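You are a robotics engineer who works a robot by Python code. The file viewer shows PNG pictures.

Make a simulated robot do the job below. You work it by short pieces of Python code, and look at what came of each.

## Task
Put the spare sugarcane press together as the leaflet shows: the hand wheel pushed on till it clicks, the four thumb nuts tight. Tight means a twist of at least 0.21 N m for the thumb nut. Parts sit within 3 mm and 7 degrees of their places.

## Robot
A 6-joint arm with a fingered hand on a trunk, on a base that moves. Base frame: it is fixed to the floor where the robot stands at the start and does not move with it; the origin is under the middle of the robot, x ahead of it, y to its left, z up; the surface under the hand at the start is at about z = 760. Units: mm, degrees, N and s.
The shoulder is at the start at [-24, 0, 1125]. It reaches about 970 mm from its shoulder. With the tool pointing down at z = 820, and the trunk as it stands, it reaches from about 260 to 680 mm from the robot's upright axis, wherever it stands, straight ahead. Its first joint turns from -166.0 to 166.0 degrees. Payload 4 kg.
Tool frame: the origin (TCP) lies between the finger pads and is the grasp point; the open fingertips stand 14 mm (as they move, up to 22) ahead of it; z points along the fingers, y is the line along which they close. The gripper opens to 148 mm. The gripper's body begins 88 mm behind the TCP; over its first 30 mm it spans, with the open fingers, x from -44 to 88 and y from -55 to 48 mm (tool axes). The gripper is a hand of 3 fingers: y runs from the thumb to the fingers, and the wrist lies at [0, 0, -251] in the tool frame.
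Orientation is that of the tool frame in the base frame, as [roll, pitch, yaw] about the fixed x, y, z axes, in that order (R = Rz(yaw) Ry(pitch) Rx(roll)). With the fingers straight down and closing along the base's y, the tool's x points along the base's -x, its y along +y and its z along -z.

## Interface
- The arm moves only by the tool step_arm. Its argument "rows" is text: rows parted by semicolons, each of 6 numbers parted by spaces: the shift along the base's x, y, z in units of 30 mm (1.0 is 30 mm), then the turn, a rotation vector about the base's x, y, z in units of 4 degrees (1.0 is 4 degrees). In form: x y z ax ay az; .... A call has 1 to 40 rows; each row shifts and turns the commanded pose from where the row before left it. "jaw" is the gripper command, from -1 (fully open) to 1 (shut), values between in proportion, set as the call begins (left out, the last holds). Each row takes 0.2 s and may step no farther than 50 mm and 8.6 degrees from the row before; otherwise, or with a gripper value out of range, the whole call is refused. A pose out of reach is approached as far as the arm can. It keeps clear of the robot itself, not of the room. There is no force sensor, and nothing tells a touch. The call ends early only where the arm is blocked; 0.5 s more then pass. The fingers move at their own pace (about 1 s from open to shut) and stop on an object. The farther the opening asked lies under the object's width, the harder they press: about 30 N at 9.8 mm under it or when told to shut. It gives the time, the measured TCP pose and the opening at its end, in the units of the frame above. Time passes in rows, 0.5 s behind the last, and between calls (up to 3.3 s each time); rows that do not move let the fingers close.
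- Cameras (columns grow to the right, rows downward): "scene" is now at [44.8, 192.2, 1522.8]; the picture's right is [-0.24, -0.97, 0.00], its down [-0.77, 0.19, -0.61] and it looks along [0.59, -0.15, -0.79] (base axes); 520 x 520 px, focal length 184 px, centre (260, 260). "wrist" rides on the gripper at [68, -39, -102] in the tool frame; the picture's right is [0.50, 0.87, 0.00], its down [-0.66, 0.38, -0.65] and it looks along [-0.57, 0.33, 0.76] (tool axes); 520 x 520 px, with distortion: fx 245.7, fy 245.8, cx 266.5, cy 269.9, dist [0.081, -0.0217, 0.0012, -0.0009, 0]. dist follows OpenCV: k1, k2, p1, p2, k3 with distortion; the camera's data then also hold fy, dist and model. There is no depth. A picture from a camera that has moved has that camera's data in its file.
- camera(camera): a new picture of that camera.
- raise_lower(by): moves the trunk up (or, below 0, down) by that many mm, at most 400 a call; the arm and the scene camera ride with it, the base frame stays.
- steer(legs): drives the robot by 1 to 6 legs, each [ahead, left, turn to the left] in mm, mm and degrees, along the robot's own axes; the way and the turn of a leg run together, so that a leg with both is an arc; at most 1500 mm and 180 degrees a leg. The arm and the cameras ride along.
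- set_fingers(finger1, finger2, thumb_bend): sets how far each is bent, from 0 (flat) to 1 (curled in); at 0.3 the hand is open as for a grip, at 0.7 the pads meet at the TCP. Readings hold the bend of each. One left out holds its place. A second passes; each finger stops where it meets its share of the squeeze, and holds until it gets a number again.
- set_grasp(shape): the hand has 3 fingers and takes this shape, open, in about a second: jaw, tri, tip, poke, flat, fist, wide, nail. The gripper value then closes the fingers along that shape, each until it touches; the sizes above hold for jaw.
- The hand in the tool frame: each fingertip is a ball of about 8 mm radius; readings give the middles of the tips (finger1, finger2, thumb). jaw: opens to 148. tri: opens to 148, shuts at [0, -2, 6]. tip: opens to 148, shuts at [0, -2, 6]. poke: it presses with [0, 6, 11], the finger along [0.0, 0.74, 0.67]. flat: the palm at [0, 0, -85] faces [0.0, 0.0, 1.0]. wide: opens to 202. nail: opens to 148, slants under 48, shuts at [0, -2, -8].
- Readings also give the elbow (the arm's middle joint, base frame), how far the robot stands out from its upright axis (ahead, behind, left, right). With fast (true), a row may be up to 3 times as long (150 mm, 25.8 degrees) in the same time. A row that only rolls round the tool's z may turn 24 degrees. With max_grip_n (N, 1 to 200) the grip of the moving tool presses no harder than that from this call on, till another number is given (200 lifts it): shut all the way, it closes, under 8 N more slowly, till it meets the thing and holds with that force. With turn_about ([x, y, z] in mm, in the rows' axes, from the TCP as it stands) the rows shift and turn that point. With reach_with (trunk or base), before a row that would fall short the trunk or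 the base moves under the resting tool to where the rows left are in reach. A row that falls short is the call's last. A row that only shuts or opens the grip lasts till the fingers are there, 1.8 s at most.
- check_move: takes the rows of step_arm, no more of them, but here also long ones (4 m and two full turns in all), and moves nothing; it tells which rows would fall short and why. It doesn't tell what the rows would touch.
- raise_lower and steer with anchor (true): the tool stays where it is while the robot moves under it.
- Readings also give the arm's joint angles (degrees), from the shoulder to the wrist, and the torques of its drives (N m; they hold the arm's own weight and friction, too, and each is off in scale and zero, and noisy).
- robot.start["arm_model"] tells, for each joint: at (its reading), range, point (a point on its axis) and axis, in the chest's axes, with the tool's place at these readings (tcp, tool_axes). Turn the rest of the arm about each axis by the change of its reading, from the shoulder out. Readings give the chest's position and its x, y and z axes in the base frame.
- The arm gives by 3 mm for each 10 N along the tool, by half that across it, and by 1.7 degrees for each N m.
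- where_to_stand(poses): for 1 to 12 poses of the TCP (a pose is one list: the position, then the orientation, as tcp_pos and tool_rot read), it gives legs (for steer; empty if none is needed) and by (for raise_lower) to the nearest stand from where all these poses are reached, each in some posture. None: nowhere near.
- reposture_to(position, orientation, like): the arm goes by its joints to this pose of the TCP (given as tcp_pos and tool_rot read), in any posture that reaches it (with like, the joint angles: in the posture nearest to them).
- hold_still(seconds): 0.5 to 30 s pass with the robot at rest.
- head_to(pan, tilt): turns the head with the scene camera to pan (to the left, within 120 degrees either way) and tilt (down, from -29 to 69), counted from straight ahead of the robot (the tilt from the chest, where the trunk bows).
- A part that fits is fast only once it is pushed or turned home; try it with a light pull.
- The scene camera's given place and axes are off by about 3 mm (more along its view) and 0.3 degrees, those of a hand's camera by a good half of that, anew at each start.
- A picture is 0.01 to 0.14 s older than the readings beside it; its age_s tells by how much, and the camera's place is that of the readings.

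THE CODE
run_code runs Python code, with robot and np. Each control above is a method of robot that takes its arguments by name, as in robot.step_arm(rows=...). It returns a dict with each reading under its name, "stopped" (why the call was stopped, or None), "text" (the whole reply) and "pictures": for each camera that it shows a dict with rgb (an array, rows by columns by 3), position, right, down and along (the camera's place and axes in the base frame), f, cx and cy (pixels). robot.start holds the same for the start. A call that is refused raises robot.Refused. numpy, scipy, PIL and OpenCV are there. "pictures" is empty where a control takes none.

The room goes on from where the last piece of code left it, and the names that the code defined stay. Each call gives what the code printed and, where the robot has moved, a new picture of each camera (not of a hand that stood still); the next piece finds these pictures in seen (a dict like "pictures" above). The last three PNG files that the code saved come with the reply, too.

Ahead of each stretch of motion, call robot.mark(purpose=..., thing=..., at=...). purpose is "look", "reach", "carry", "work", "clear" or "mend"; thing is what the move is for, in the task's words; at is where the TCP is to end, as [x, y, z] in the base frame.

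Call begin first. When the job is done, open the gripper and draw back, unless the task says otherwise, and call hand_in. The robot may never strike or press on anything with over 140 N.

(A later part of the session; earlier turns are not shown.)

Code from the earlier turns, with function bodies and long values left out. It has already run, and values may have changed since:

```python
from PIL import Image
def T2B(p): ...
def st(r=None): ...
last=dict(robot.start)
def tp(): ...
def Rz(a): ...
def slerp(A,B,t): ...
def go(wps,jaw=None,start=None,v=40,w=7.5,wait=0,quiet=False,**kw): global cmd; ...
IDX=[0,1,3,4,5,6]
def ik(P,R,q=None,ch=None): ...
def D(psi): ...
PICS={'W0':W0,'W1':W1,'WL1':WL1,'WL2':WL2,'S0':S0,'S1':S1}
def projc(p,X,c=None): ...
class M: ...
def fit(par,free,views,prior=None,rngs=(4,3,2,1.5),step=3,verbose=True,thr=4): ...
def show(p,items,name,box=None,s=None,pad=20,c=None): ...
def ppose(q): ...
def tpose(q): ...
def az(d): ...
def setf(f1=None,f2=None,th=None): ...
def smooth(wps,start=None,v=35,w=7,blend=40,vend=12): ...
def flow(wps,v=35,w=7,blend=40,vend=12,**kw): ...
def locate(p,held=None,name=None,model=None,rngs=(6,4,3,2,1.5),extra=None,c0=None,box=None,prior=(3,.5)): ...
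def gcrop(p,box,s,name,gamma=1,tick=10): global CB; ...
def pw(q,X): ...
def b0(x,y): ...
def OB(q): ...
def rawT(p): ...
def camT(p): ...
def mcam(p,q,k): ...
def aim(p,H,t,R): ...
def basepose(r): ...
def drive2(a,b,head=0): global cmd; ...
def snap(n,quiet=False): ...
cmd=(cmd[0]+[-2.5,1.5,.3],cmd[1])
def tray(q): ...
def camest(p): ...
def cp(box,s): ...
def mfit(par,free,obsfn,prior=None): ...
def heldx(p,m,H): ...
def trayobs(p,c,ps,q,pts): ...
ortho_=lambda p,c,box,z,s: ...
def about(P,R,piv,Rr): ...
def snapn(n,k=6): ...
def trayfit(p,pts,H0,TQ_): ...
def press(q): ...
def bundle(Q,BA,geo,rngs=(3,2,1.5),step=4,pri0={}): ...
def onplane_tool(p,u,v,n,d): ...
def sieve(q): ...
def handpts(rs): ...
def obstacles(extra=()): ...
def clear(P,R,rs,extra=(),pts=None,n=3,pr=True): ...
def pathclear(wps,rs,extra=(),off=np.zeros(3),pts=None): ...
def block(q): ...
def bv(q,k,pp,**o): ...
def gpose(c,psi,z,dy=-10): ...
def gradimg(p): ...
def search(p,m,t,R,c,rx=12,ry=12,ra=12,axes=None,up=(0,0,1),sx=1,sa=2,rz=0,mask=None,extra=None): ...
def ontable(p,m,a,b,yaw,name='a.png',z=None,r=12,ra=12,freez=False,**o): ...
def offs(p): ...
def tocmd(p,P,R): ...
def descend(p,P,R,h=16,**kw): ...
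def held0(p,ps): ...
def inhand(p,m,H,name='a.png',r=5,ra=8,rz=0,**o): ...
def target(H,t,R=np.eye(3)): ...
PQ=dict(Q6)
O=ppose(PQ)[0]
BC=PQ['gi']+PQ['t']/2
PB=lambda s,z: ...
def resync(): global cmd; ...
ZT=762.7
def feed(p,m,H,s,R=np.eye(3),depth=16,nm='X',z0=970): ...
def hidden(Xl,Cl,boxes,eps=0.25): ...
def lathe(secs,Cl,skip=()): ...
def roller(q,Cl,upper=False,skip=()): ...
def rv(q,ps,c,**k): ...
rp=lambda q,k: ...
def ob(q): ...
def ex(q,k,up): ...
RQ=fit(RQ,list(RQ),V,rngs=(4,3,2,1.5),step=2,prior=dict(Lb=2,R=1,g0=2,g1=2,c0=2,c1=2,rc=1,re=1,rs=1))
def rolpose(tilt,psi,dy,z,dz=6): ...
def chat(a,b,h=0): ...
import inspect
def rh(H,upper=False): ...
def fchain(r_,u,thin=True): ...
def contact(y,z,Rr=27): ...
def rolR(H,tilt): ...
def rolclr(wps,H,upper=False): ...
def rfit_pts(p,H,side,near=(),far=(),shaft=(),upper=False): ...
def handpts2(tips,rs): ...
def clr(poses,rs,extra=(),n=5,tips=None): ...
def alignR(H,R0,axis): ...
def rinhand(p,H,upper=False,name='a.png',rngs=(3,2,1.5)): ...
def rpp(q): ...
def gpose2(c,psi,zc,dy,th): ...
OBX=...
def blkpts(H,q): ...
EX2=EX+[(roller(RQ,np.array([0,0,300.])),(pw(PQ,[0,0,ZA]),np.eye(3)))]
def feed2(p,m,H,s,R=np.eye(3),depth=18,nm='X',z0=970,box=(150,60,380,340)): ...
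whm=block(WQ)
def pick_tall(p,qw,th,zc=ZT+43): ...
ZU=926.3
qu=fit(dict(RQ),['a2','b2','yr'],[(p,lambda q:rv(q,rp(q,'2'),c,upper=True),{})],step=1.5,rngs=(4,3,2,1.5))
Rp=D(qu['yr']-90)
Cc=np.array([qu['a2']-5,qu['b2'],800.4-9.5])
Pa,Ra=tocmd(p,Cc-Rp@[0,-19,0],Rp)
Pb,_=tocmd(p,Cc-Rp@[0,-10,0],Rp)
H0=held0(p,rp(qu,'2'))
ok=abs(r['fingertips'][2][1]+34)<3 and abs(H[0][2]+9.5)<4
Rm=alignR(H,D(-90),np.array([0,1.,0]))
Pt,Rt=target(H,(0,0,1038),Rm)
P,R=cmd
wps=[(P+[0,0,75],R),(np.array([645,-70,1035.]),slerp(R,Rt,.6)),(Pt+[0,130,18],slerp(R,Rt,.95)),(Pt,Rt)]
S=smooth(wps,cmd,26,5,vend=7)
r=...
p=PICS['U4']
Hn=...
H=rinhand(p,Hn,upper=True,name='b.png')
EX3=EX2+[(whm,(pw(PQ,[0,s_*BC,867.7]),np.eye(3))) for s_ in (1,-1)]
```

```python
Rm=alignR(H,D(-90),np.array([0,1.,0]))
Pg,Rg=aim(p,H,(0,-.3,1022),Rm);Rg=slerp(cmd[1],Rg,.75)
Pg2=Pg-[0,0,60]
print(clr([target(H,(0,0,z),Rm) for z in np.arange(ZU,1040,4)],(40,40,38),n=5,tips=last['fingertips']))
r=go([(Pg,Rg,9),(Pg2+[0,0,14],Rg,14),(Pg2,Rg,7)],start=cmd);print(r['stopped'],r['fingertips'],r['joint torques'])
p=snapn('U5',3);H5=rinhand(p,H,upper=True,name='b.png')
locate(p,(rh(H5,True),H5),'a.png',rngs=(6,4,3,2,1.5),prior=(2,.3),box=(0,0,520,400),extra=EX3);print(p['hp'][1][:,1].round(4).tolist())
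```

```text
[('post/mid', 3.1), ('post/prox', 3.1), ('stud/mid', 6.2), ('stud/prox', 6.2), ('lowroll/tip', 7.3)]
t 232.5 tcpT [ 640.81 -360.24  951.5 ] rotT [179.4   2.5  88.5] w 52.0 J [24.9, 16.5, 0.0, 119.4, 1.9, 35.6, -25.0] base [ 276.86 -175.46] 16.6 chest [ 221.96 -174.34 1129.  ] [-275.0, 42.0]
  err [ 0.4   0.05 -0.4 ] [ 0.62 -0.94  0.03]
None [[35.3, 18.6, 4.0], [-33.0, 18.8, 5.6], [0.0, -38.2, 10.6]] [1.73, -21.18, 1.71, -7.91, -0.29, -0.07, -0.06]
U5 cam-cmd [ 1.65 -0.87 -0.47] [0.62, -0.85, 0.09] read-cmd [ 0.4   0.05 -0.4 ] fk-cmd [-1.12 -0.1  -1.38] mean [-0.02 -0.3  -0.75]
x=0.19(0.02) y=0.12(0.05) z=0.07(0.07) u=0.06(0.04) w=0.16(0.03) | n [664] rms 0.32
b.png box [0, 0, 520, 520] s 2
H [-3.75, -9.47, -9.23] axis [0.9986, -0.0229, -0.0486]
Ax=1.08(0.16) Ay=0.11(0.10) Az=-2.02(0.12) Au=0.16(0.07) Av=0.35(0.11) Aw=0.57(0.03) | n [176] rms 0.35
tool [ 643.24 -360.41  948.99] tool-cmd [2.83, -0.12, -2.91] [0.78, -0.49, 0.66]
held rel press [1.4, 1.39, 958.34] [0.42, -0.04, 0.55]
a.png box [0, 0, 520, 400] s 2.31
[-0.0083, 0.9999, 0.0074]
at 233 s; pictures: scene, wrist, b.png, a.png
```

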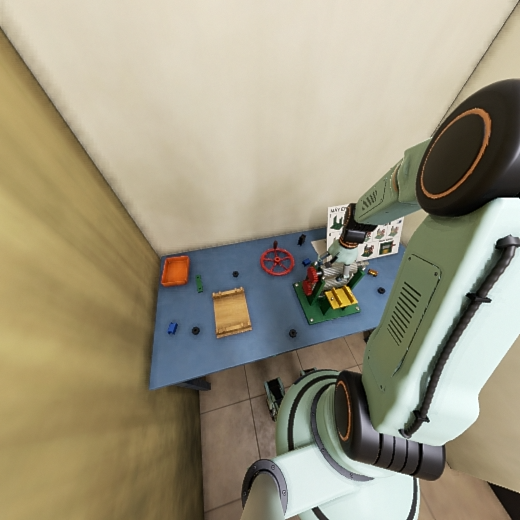

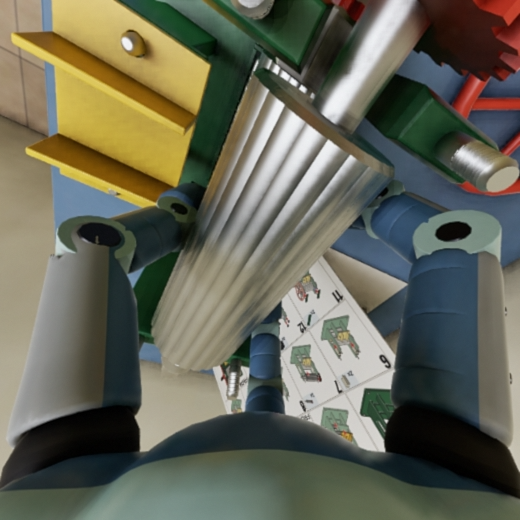

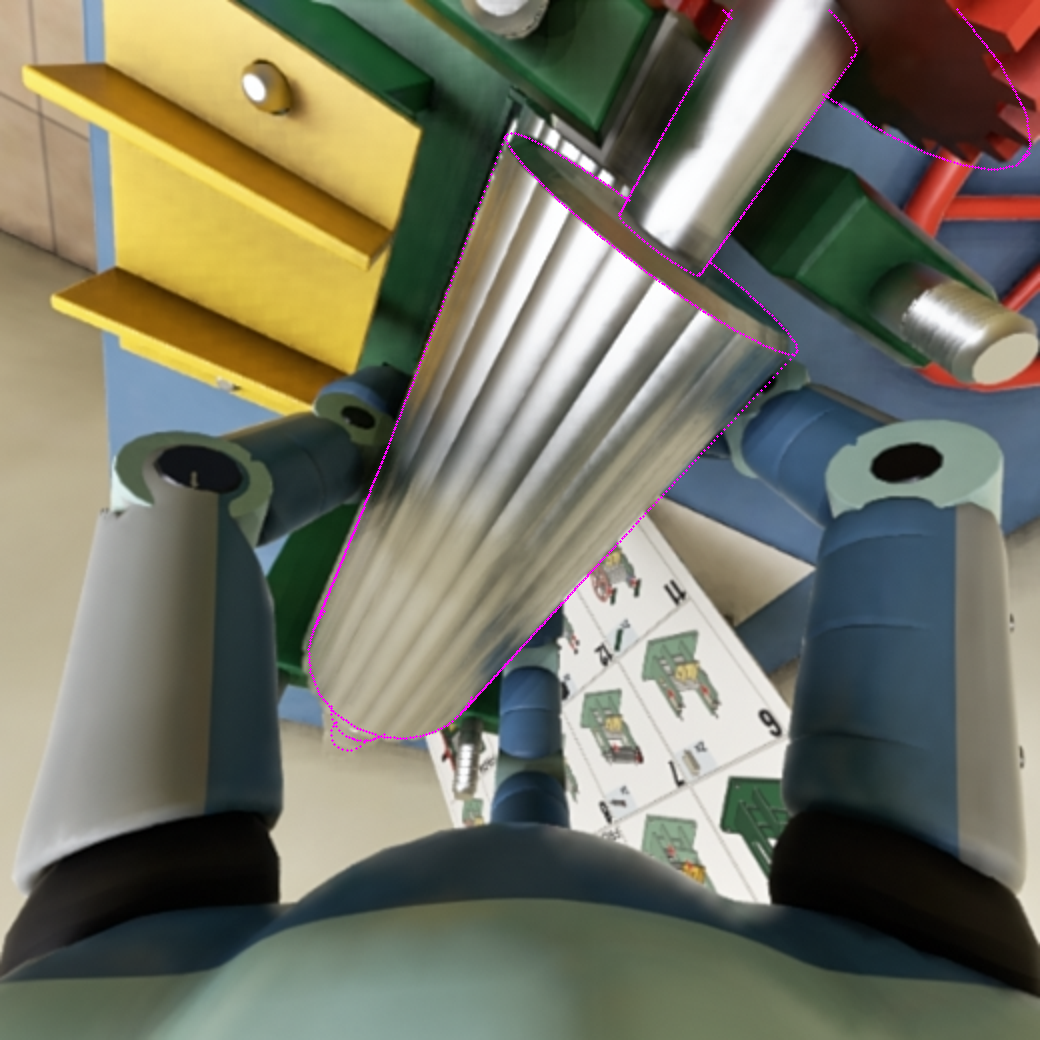

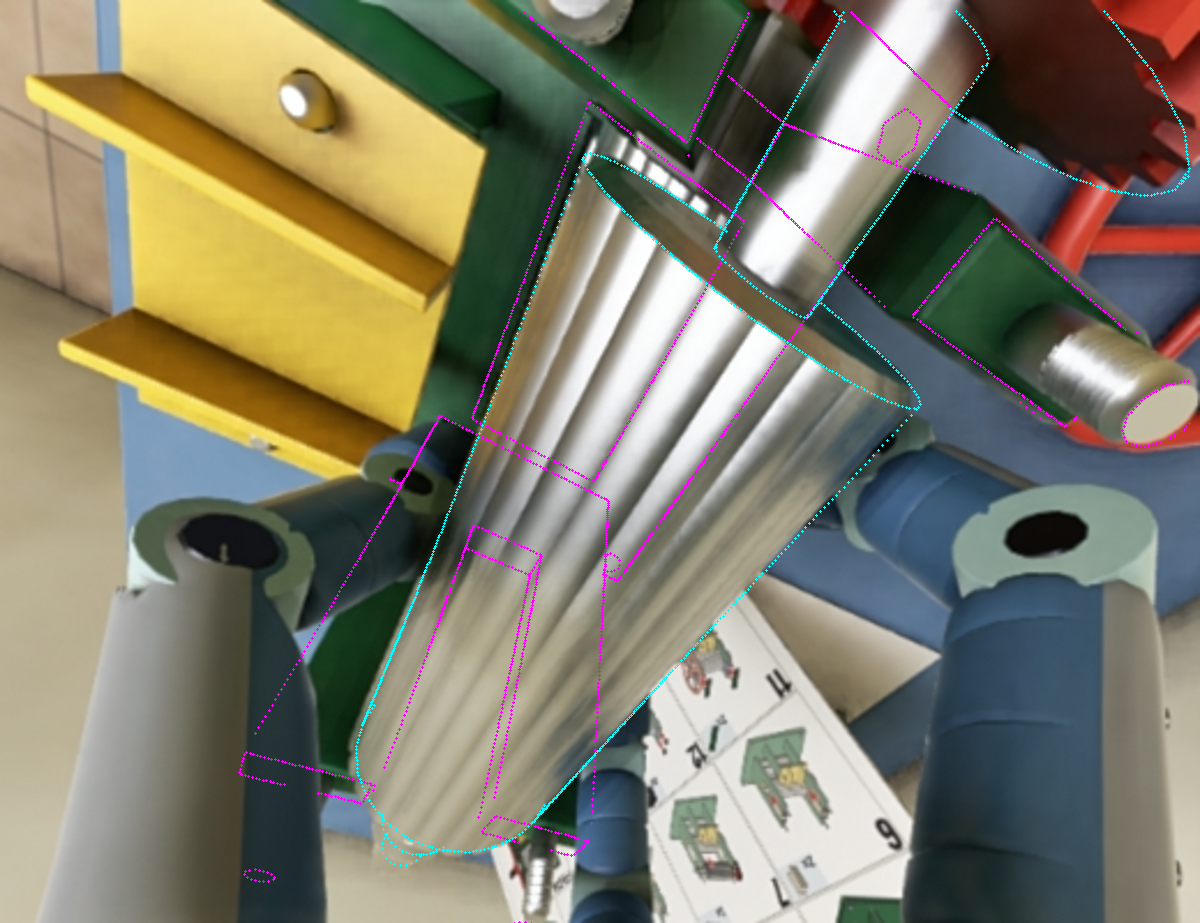

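```python
H=H5;P,R=cmd
r=go([(P+[-.8,-1.1,-16],R,8),(P+[-.8,-1.1,-33.5],R,3)],start=cmd);print(r['stopped'],r['fingertips'],r['joint torques'])
p=snapn('U6',3);H6=rinhand(p,H,upper=True,name='b.png',rngs=(4,3,2,1.5))
locate(p,(rh(H6,True),H6),'a.png',rngs=(6,4,3,2,1.5),prior=(2,.3),box=(0,0,520,400),extra=EX3);print(p['hp'][1][:,1].round(4).tolist())
```

```text
t 234.7 tcpT [ 640.77 -360.02  918.1 ] rotT [179.4   2.5  88.5] w 52.0 J [24.8, 20.6, 0.0, 120.1, 2.2, 30.8, -25.1] base [ 276.86 -175.46] 16.6 chest [ 222.03 -174.46 1129.  ] [-275.0, 42.0]
  err [ 1.16  1.37 -0.3 ] [ 0.62 -0.94  0.03]
None [[35.3, 18.6, 4.0], [-33.0, 18.8, 5.6], [0.0, -38.2, 10.6]] [1.0, -22.11, 1.85, -6.97, -0.28, -0.17, -0.04]
U6 cam-cmd [ 1.67  0.33 -0.3 ] [0.65, -0.87, 0.1] read-cmd [ 1.16  1.37 -0.3 ] fk-cmd [ 0.29 -0.44 -1.02] mean [ 0.71  0.42 -0.54]
x=0.01(0.02) y=-0.26(0.05) z=-0.43(0.07) u=-0.06(0.04) w=-0.10(0.03) | n [678] rms 0.34
b.png box [0, 0, 520, 520] s 2
H [-3.74, -9.73, -9.66] axis [0.9987, -0.0211, -0.0474]
Ax=-0.68(0.06) Ay=-0.42(0.08) Az=1.04(0.09) Au=0.42(0.09) Av=-0.35(0.07) Aw=-0.03(0.04) | n [186] rms 0.25
tool [ 641.17 -360.75  918.83] tool-cmd [1.56, 0.64, 0.43] [1.08, -1.21, 0.07]
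held rel press [-1.09, 1.13, 928.46] [0.66, -0.75, -0.14]
a.png box [0, 0, 520, 400] s 2.31
[0.0037, 0.9999, 0.0115]
at 235 s; pictures: scene, wrist, b.png, a.png
```

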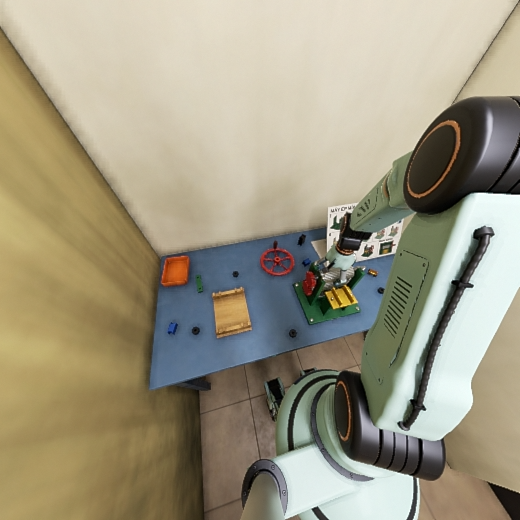

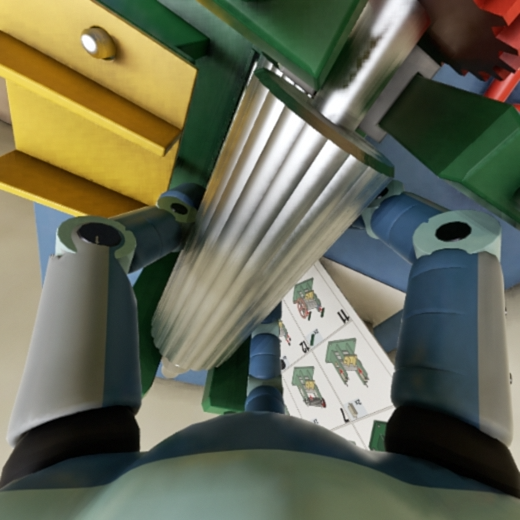

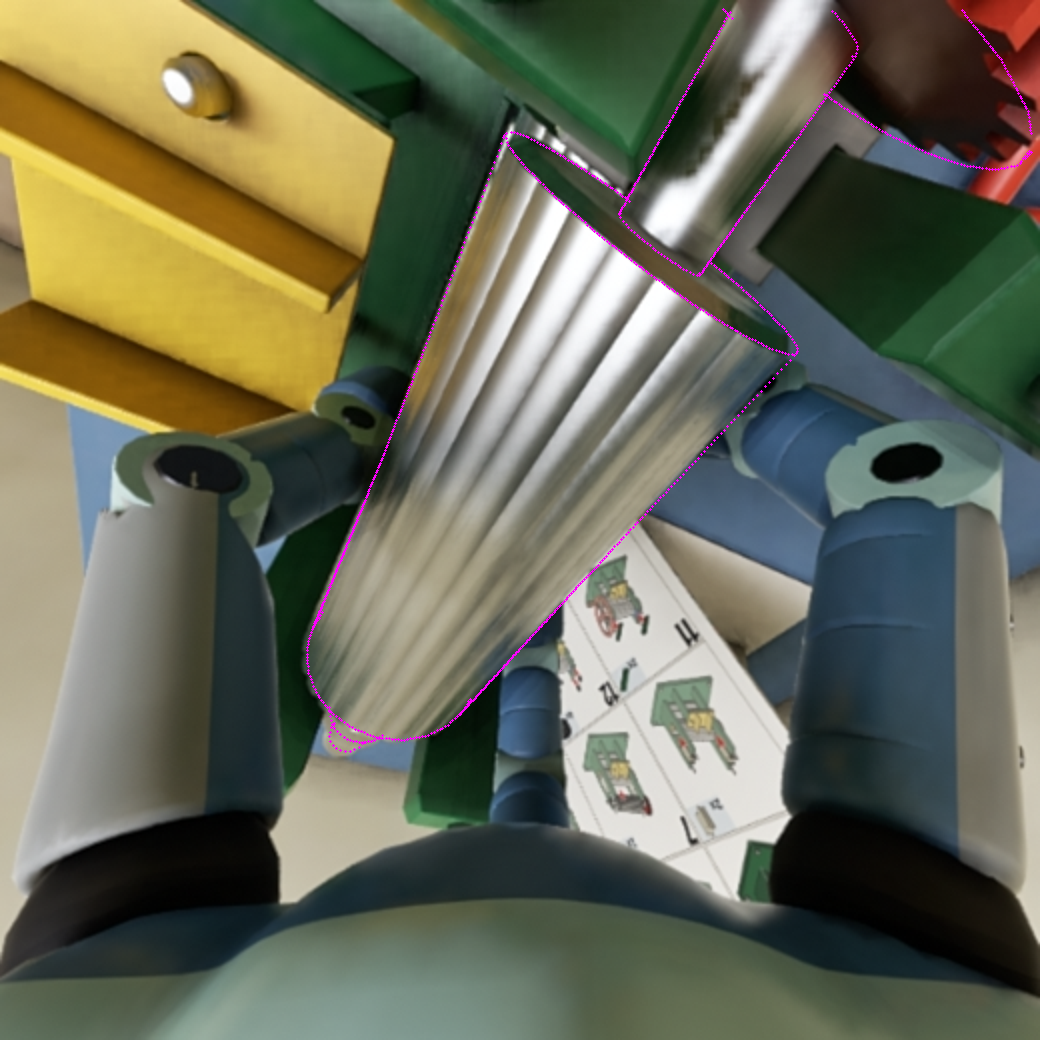

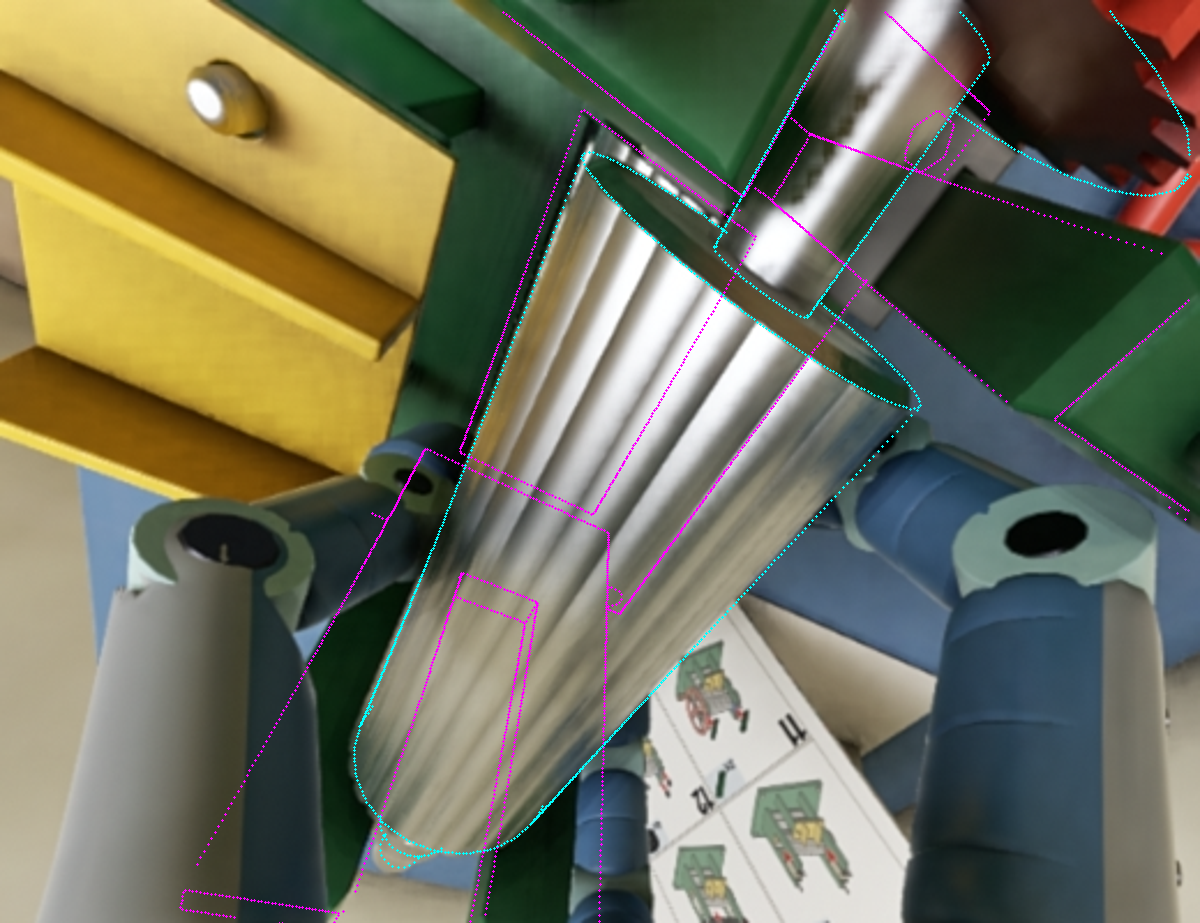

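```python
P,R=cmd
r=go([(P+[0.2,-.4,-3.5],R,2)],start=cmd);print(r['stopped'],r['fingertips'],r['joint torques'])
p=snapn('U7',3);H7=rinhand(p,H6,upper=True,name='b.png',rngs=(4,3,2,1.5))
locate(p,(rh(H7,True),H7),None,rngs=(4,3,2,1.5),prior=(2,.3),box=(0,0,520,400),extra=EX3);print(p['hp'][1][:,1].round(4).tolist())
```

```text
t 235.4 tcpT [ 641.75 -360.94  915.7 ] rotT [179.4   2.5  88.5] w 51.3 J [24.9, 21.0, 0.0, 120.1, 2.4, 30.5, -25.5] base [ 276.86 -175.46] 16.6 chest [ 222.06 -174.37 1129.  ] [-275.0, 42.0]
  err [1.94 0.85 0.8 ] [ 0.62 -0.94  0.03]
None [[35.3, 18.6, 4.0], [-33.0, 18.8, 5.6], [0.0, -38.2, 10.6]] [1.76, -21.31, 1.95, -7.34, -0.15, -0.11, -0.09]
U7 cam-cmd [ 3.01 -0.01  0.2 ] [0.77, -0.8, 0.16] read-cmd [1.94 0.85 0.8 ] fk-cmd [-0.21 -0.4  -0.4 ] mean [1.25 0.15 0.2 ]
x=-0.00(0.02) y=0.29(0.05) z=0.67(0.07) u=0.88(0.04) w=0.24(0.03) | n [659] rms 0.32
b.png box [0, 0, 520, 520] s 2
H [-3.74, -9.44, -8.99] axis [0.9977, -0.0253, -0.0627]
Ax=0.63(0.07) Ay=-0.19(0.07) Az=-2.37(0.13) Au=-0.08(0.09) Av=0.50(0.08) Aw=0.72(0.03) | n [159] rms 0.30
tool [ 643.47 -361.67  912.51] tool-cmd [3.66, 0.12, -2.39] [0.7, -0.29, 0.87]
held rel press [1.7, 0.1, 921.65] [1.16, 0.16, 0.9]
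[-0.0144, 0.9997, 0.0202]
at 235 s; pictures: scene, wrist, b.png
```

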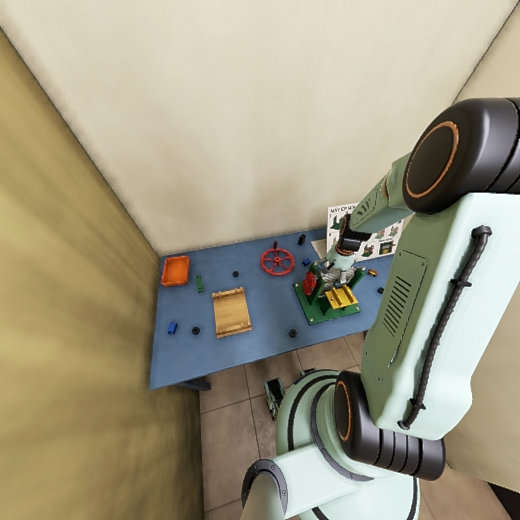

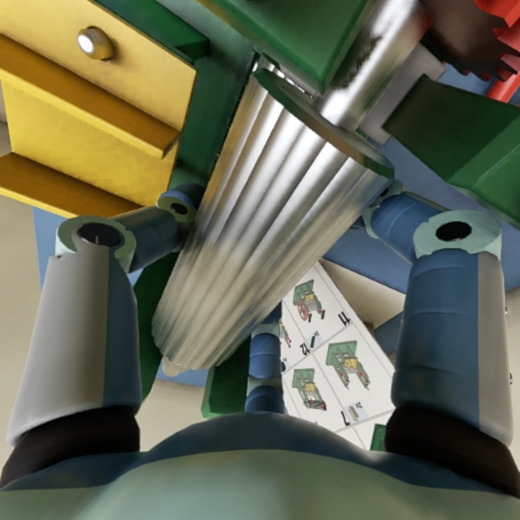

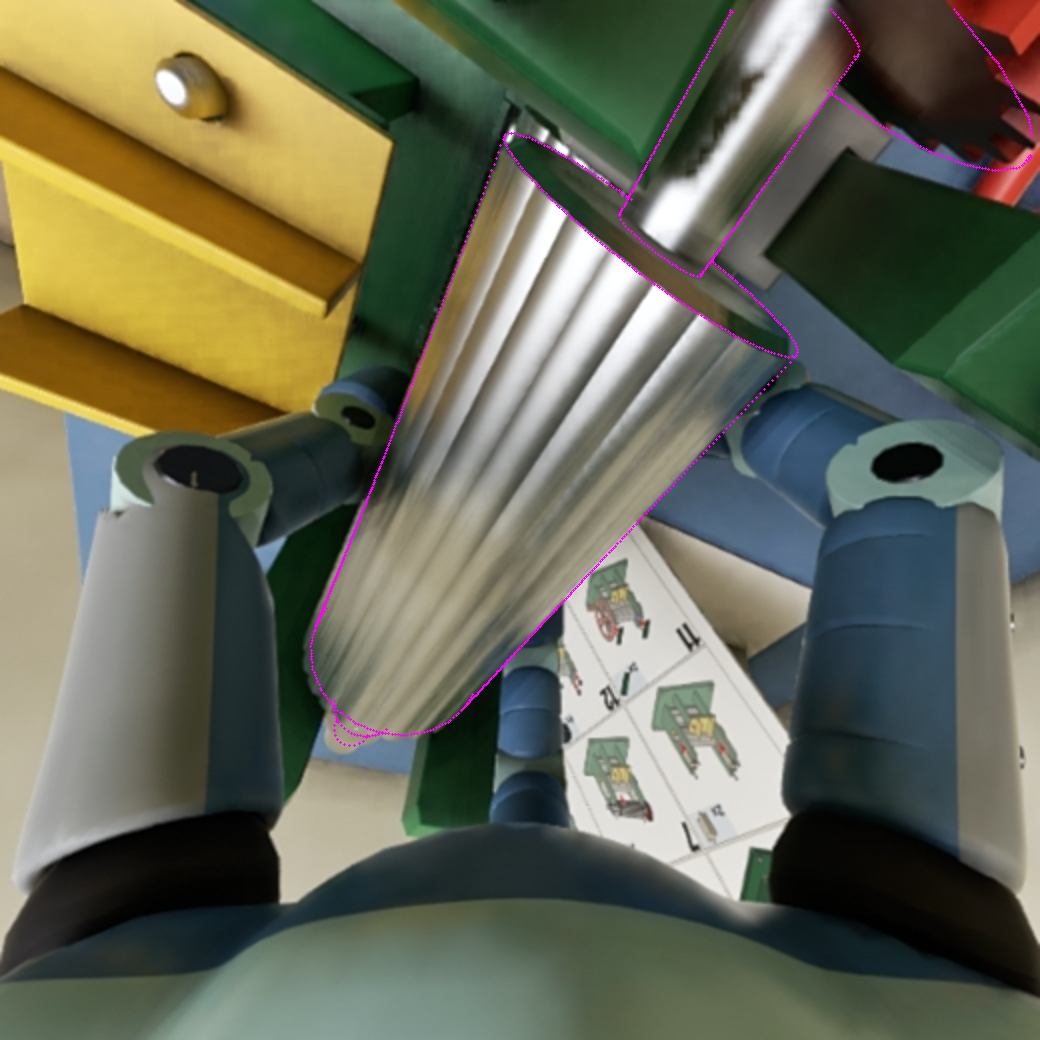

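```python
P,R=cmd
robot.mark(purpose='clear',thing='upper roller',at=T2B(P+[6,0,125]).tolist())
r=setf(.53,.53,.41);st()
p=snapn('U8',2);H8=rinhand(p,H6,upper=True,name=None,rngs=(4,3,2,1.5))
r=go([(P+[4.5,-1,3],R,5),(P+[6,-1,12],R,9),(P+[6,-1,45],R,17),(P+[6,-1,110],R,33),(P+[6,-1,125],R,15)],start=cmd);print(r['stopped'])
p=snapn('U9',4)
locate(p,None,None,rngs=(6,4,3,2,1.5),prior=(2,.4),extra=EX3+[(roller(RQ,np.array([0,0,300.]),True),(pw(PQ,[0,0,ZU]),np.eye(3)))])
q=dict(a=0.,b=0.,z=926.,u=0.,w=0.)
q=fit(q,['a','b','z','u'],[(p,lambda q:rv(RQ,rpp(q),p['cloc'],upper=True),dict(extra=[(press(PQ),ppose(PQ))]))],step=1.5,rngs=(3,2,1.5))
show(p,[rv(RQ,rpp(q),p['cloc'],upper=True),(press(PQ),ppose(PQ),p['cloc'])],'a.png',box=(100,0,460,330),s=3)
gcrop(p,(100,0,460,330),3,'b.png',.7)
```

```text
bend [0.53, 0.54, 0.44] r,z [[39.9, 5.8], [37.9, 6.2], [67.6, 6.9]] w 79.2
t 236.7 tcpT [ 642.66 -361.73  914.5 ] rotT [179.4   2.5  88.8] w 79.2 J [24.7, 21.2, 0.0, 119.8, 2.1, 30.6, -25.4] base [ 276.86 -175.46] 16.6 chest [ 222.21 -174.2  1129.1 ] [-275.0, 42.0]
U8 cam-cmd [4.19 1.15 0.16] [0.57, -0.78, 0.47] read-cmd [ 2.85  0.06 -0.4 ] fk-cmd [ 1.73 -0.06 -0.77] mean [ 2.59  0.38 -0.34]
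x=0.24(0.02) y=-1.52(0.03) z=1.26(0.06) u=-0.60(0.04) w=-0.79(0.02) | n [785] rms 0.36
H [-3.5, -11.25, -8.4] axis [0.9993, -0.0073, -0.037]
t 239.0 tcpT [ 646.34 -362.   1038.8 ] rotT [179.4   2.5  88.6] w 73.6 J [25.6, 8.7, 0.0, 113.2, 1.5, 49.8, -25.1] base [ 276.86 -175.46] 16.6 chest [ 222.46 -174.07 1128.7 ] [-275.0, 42.0]
  err [ 0.53  0.79 -1.1 ] [ 0.63 -0.94  0.13]
None
U9 cam-cmd [2.3  0.62 0.18] [0.58, -0.71, 0.09] read-cmd [ 0.53  0.79 -1.1 ] fk-cmd [ 0.05 -0.58 -2.04] mean [ 0.63  0.28 -0.99]
Ax=-1.29(0.19) Ay=-1.37(0.20) Az=-0.68(0.21) Au=0.12(0.06) Av=0.08(0.04) Aw=0.14(0.04) | n [339] rms 0.27
tool [ 646.85 -363.23 1039.19] tool-cmd [1.04, -0.45, -0.71] [0.71, -0.62, 0.23]
a=-1.20(0.04) b=0.62(0.04) z=924.21(0.16) u=0.67(0.09) | n [637] rms 0.32
a.png box [100, 0, 460, 330] s 3
at 239 s; pictures: scene, wrist, a.png, b.png
```

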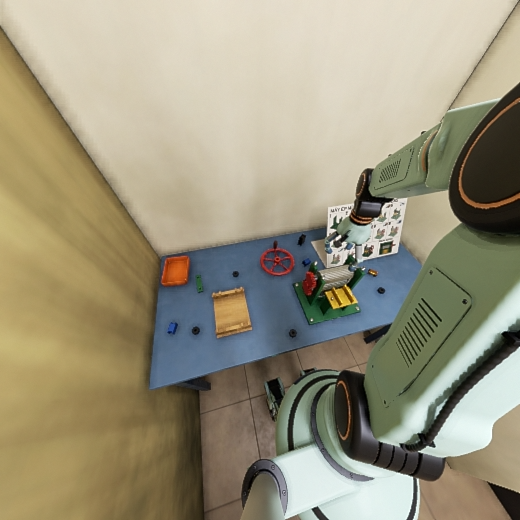

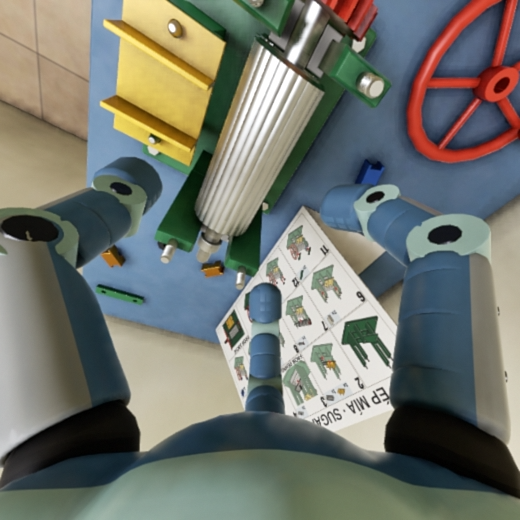

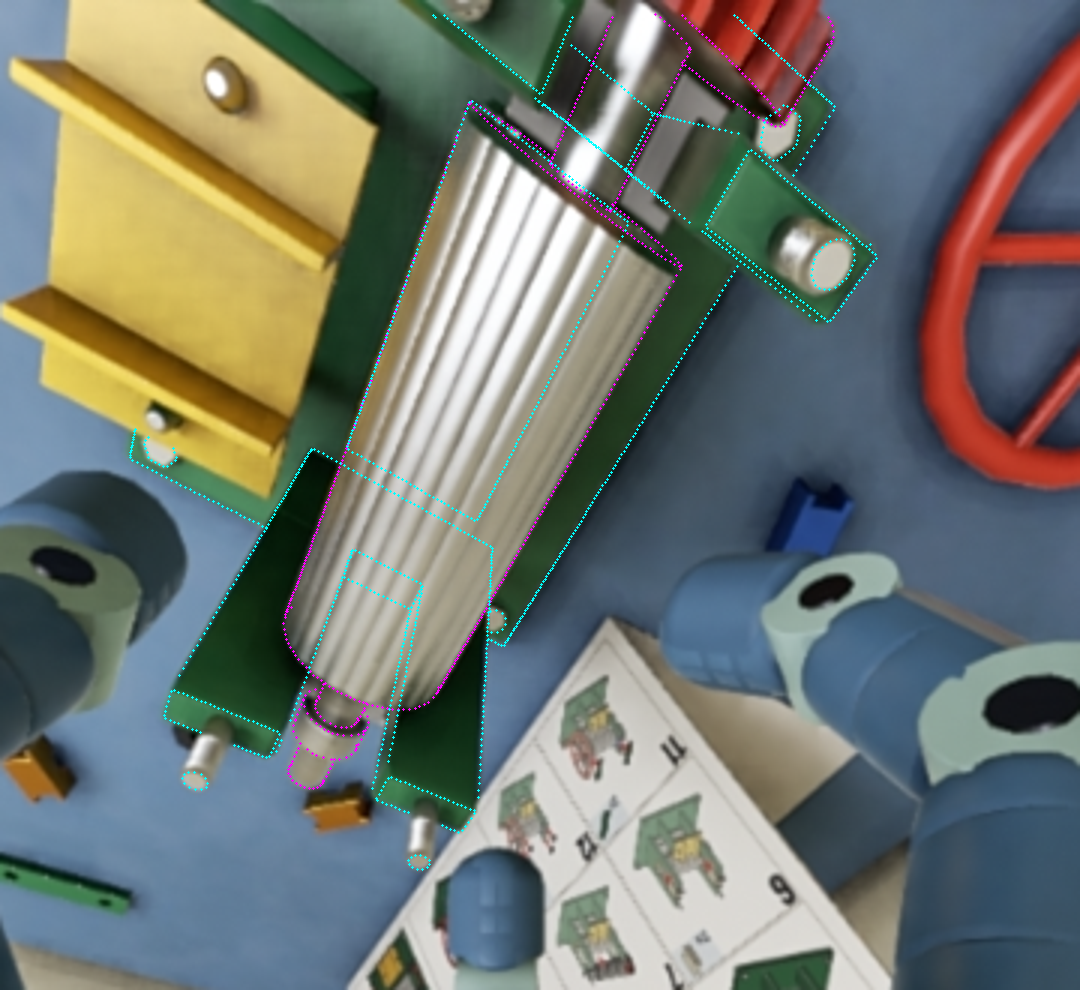

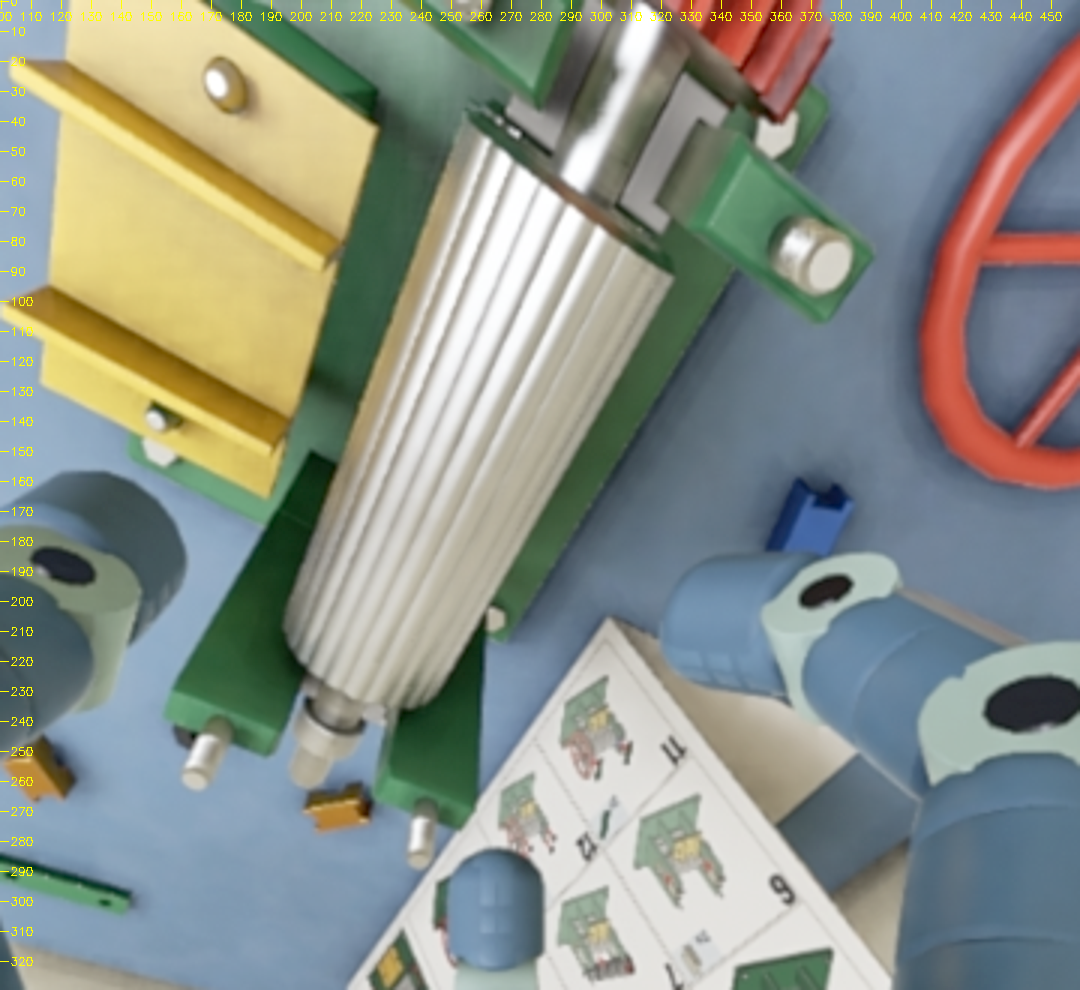

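```python
OBX+=[('uproll',(-19,19,-66,66,ZU-27,ZU+27)),('uproll',(-27,27,-66,66,ZU-19,ZU+19)),('upgear',(-16,16,91,106,ZU-31,ZU+31)),('upgear',(-31,31,91,106,ZU-22,ZU+22)),('collar',(-12,12,-106,-93,ZU-12,ZU+12))]
EX4=EX3+[(roller(RQ,np.array([0,0,300.]),True),(pw(PQ,[0,0,ZU]),np.eye(3)))]
def tile(items,name,s=4,gamma=.8,cols=2):
    ims=[]
    for p,box in items:
        gcrop(p,box,s,'t.png',gamma);ims.append(Image.open('t.png').copy())
    w=max(i.width for i in ims);h=max(i.height for i in ims);rows=-(-len(ims)//cols)
    T=Image.new('RGB',(w*cols,h*rows))
    for k,i in enumerate(ims): T.paste(i,((k%cols)*w,(k//cols)*h))
    T.save(name)
    import os;os.remove('t.png')
tile([(PICS['P10'],(135,290,275,430)),(PICS['P12'],(125,310,265,450)),(PICS['U9'],(380,20,520,170)),(PICS['_'],(125,160,265,300))],'a.png',s=4.5)
for n,p in PICS.items():
    if 'cmd' not in p: continue
    c=camest(p);X=np.array([855,-217,780.]);d=c[1].T@(X-c[0]);u=projc(p,X,c)[0]
    if d[2]>0 and abs(d[0]/d[2])<1.2 and abs(d[1]/d[2])<1.2 and 5<u[0]<515 and 5<u[1]<420: print(n,u.round(),c[0].round(),int(np.linalg.norm(d)))
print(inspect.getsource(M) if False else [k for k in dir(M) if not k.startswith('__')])
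```

```text
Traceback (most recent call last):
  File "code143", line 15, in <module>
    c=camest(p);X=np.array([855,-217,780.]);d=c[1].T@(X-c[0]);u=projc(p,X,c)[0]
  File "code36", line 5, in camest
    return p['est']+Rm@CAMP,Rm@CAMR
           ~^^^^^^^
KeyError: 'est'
at 239 s; pictures: a.png
```

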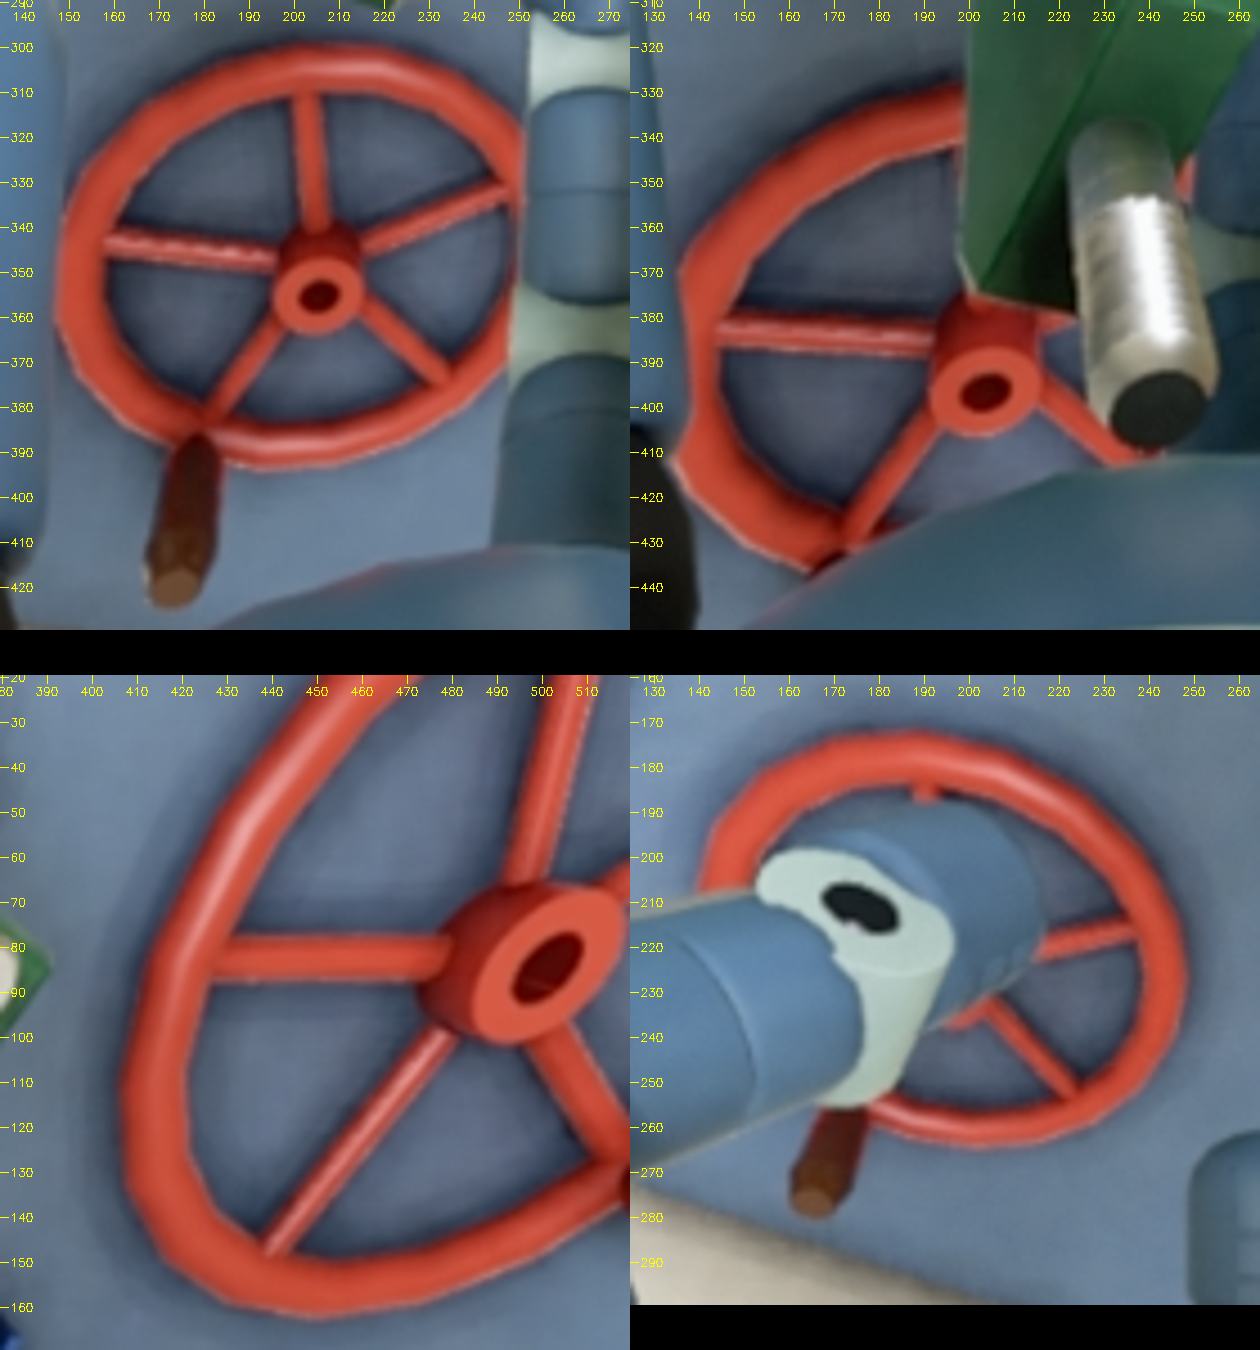

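```python
def cof(p): return p['cloc'] if 'cloc' in p else camest(p)
A,B,C,Dd=PICS['P10'],PICS['U9'],PICS['P12'],PICS['_']
WH=dict(a=855.,b=-217.,yaw=-8.,hh=25.,zr=7.,R=80.,rt=7.,rh=14.,rb=6.5,rs=4.,hl=75.,hr=8.,z=ZT)
def wp_(q,X): return np.array([q['a'],q['b'],q['z']])+Rz(q['yaw'])@np.array(X,float)
def obs(q):
    sp=lambda k:(wp_(q,az(72*k)*15+[0,0,q['zr']]),wp_(q,az(72*k)*75+[0,0,q['zr']]))
    hub=wp_(q,[0,0,q['hh']]);ht=wp_(q,[q['R'],0,q['hl']])
    o=[(A,cof(A),hub,(205.5,355.2)),(B,cof(B),hub,(501.5,84.5)),(C,cof(C),hub,(203.8,396.8)),(A,cof(A),ht,(172.5,420)),(Dd,cof(Dd),ht,(166,277))]
    for k,u in ((0,(181,382)),(1,(234,373)),(2,(247,333)),(3,(203,310)),(4,(158,343)),(3,(204.5,335)),(4,(194,347.5))): o.append((A,cof(A),sp(k),u))
    for k,u in ((3,(426,82.5)),(3,(475,82.5)),(4,(440,148)),(4,(478,100)),(2,(498,62))): o.append((B,cof(B),sp(k),u))
    return o
WH=mfit(WH,['a','b','yaw','hh','zr','R','hl'],obs)
def wheel(q,Cl,hub_only=False):
    m=M();t=np.arange(33)*np.pi/16
    def cyl(p0,p1,r_,ends=(0,0),sil=True):
        p0=np.array(p0,float);p1=np.array(p1,float);ax=(p1-p0)/np.linalg.norm(p1-p0);v=Cl-p0;v=v-ax*(v@ax);dd=np.linalg.norm(v);v/=dd;w=np.cross(ax,v);da=np.arccos(min(1,r_/dd))
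        if sil:
            for s in (1,-1): o=r_*(v*np.cos(da)+s*w*np.sin(da));m.seg.append((p0+o,p1+o))
        for e,pp in zip(ends,(p0,p1)):
            if e:
                tt=np.linspace(-np.pi,np.pi,25) if e==1 else np.linspace(-da,da,13)
                m.poly([pp+r_*(v*np.cos(x)+w*np.sin(x)) for x in tt],False)
    up=Cl[2]>0
    cyl((0,0,q.get('h0',0)),(0,0,q['hh']),q['rh'],(2,1) if up else (1,2))
    cyl((0,0,q.get('h0',0)),(0,0,q['hh']),q['rb'],(0,1) if up else (1,0),sil=False)
    for k in range(5): cyl(az(72*k)*(q['rh']+5)+[0,0,q['zr']],az(72*k)*(q['R']-q['rt']-3)+[0,0,q['zr']],q['rs'])
    if not hub_only:
        for s in (1,-1):
            pts=[]
            for x in t:
                c_=np.array([q['R']*np.cos(x),q['R']*np.sin(x),q['zr']]);tg=np.array([-np.sin(x),np.cos(x),0]);n=np.cross(tg,Cl-c_);pts.append(c_+s*q['rt']*n/np.linalg.norm(n))
            m.poly(pts,False)
        cyl((q['R'],0,q['zr']+20),(q['R'],0,q['hl']-8),q['hr'])
    return m
def wv(q,p):
    c=cof(p);ps=tpose(q);return wheel(q,ps[1].T@(c[0]-ps[0])),ps,c
views=[(p,(lambda q,p=p:wv(q,p)),{}) for p in (A,B,PICS['P9'],Dd)]
WH=fit(WH,['a','b','yaw','hh','zr','R','rt','rh','rb','rs','hr'],views,step=1.5,rngs=(4,3,2,1.5))
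show(A,[wv(WH,A)],'a.png',box=(135,290,275,430),s=7);show(B,[wv(WH,B)],'b.png',box=(380,0,520,170),s=6)
```

```text
a=858.01 b=-214.04 yaw=-9.00 hh=22.59 zr=5.89 R=85.20 hl=63.46 res [ 0.6  0.3  0.2  0.7  0.2 -0.5  0.1 -0.3 -0.2  0.4  0.8 -1.   1.  -0.3  0.1 -0.7 -0.2 -0.   0.2 -0.3  0.3  0.2]
a=856.59(0.32) b=-214.91(0.11) yaw=-8.92(0.06) hh=24.06(0.49) zr=7.34(0.49) R=79.66(0.12) rt=7.30(0.05) rh=15.33(0.12) rb=6.77(0.17) rs=3.95(0.05) hr=10.20(0.29) | n [387, 697, 387, 298] rms 0.32
a.png box [135, 290, 275, 430] s 7
b.png box [380, 0, 520, 170] s 6
at 239 s; pictures: a.png, b.png
```

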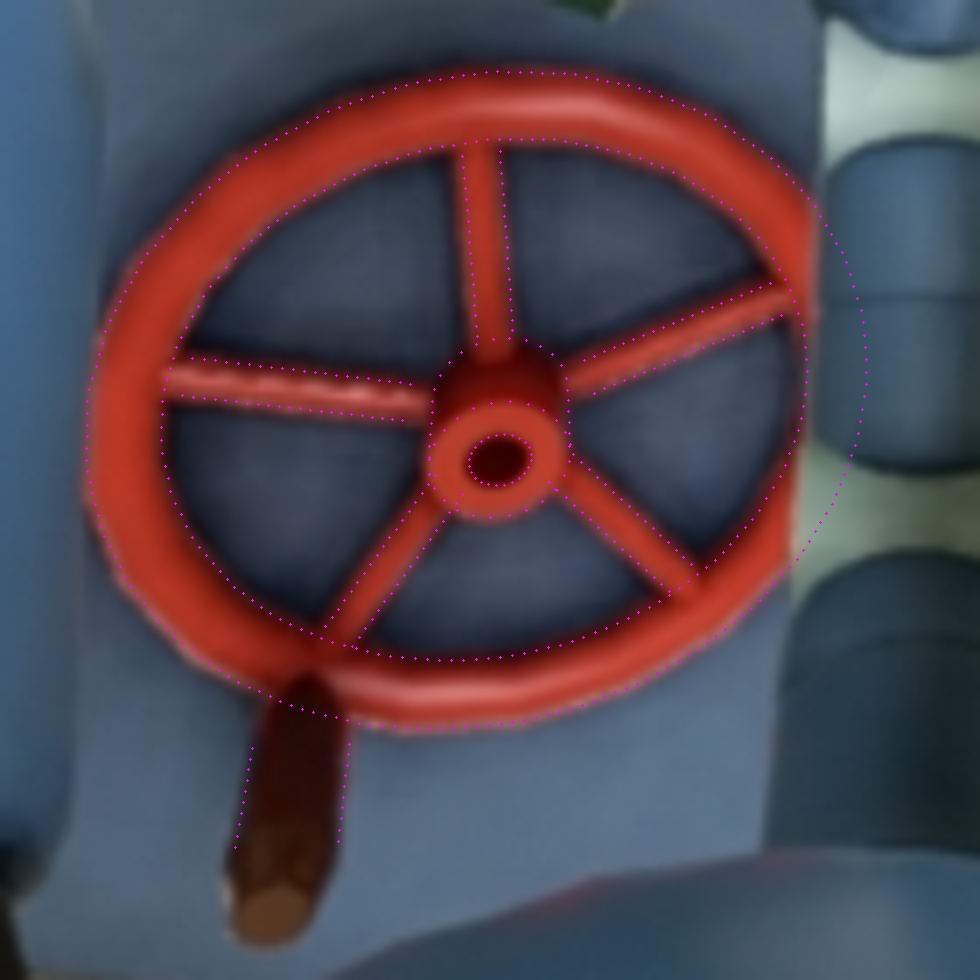

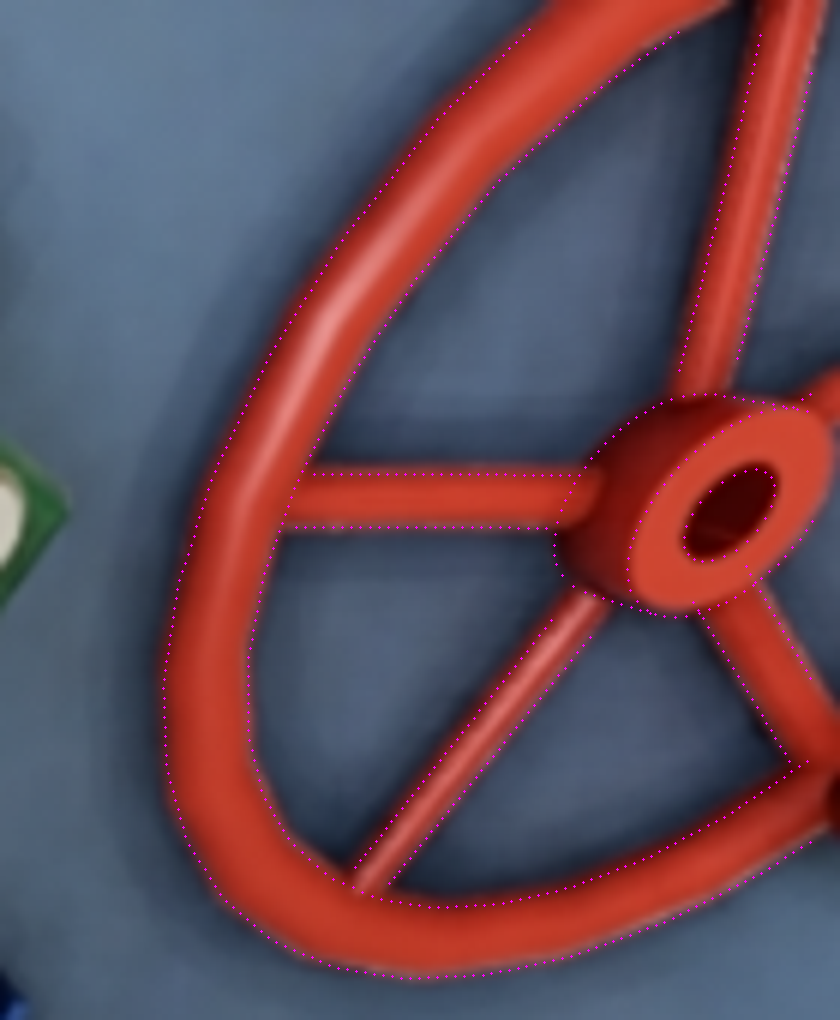

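```python
def Rmount(camang):
    # tool z along +b; camera direction turned camang from straight up toward the robot
    z=np.array([0,1.,0]);cd=np.array([-np.sin(np.radians(camang)),0,np.cos(np.radians(camang))]);e=np.cross(z,cd)
    x=cd*np.cos(np.radians(30))+e*np.sin(np.radians(30));return np.c_[x,np.cross(z,x),z]
Rm_=Rmount(0);print(Rm_@az(-30))
psiw=WH['yaw']-18
Pw=np.array([WH['a'],WH['b'],ZT+20+6])
for ba,bb in ((277,-175),(290,-250),(290,-330),(290,-430),(240,-430),(290,-520)):
    ch=chat(ba,bb);print('stand',ba,bb)
    q_,e=ik(Pw,D(psiw),np.array([0,40,0,90,0,45,-63.]),ch);print('  pick',q_[IDX].round(0),round(e,1))
    for ca in (0,):
      for d in (60,0):
        Pm=O+[0,-106-25-d,ZU]
        q2_,e=ik(Pm,Rmount(ca),np.array([40,30,0,90,-70,90,0.]),ch);print('  mount',ca,d,q2_[IDX].round(0),round(e,1))
```

```text
[0. 0. 1.]
stand 277 -175
  pick [  4.  54.  77.   1.  42. -67.] 0.0
  mount 0 60 [ 58.  95.  12.  65. 141.  -7.] 36.4
  mount 0 0 [ 55.  88.  30.  57. 137. -19.] 0.0
stand 290 -250
  pick [ -3.  52.  81.  -1.  40. -59.] 0.0
  mount 0 60 [ 55.  81.  44.  51. 132. -28.] 0.0
  mount 0 0 [ 52.  72.  65.  47. 123. -38.] 0.0
stand 290 -330
  pick [-11.  53.  78.  -2.  41. -51.] 0.0
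  mount 0 60 [ 51.  70.  70.  47. 120. -40.] 0.0
  mount 0 0 [ 47.  65.  83.  48. 113. -44.] 0.0
stand 290 -430
  pick [-20.  57.  70.  -4.  46. -41.] 0.0
  mount 0 60 [ 44.  62.  90.  49. 109. -47.] 0.0
  mount 0 0 [ 39.  59.  99.  53. 103. -51.] 0.0
stand 240 -430
  pick [-18.  65.  52.  -3.  56. -43.] 0.0
  mount 0 60 [ 41.  65.  81.  54. 111. -41.] 0.0
  mount 0 0 [ 36.  61.  91.  57. 106. -44.] 0.0
stand 290 -520
  pick [-27.  63.  57.  -4.  53. -34.] 0.0
  mount 0 60 [ 36.  58. 103.  55. 101. -52.] 0.0
  mount 0 0 [ 30.  56. 110.  60.  97. -56.] 0.0
at 239 s; pictures: none, as the robot has not moved
```

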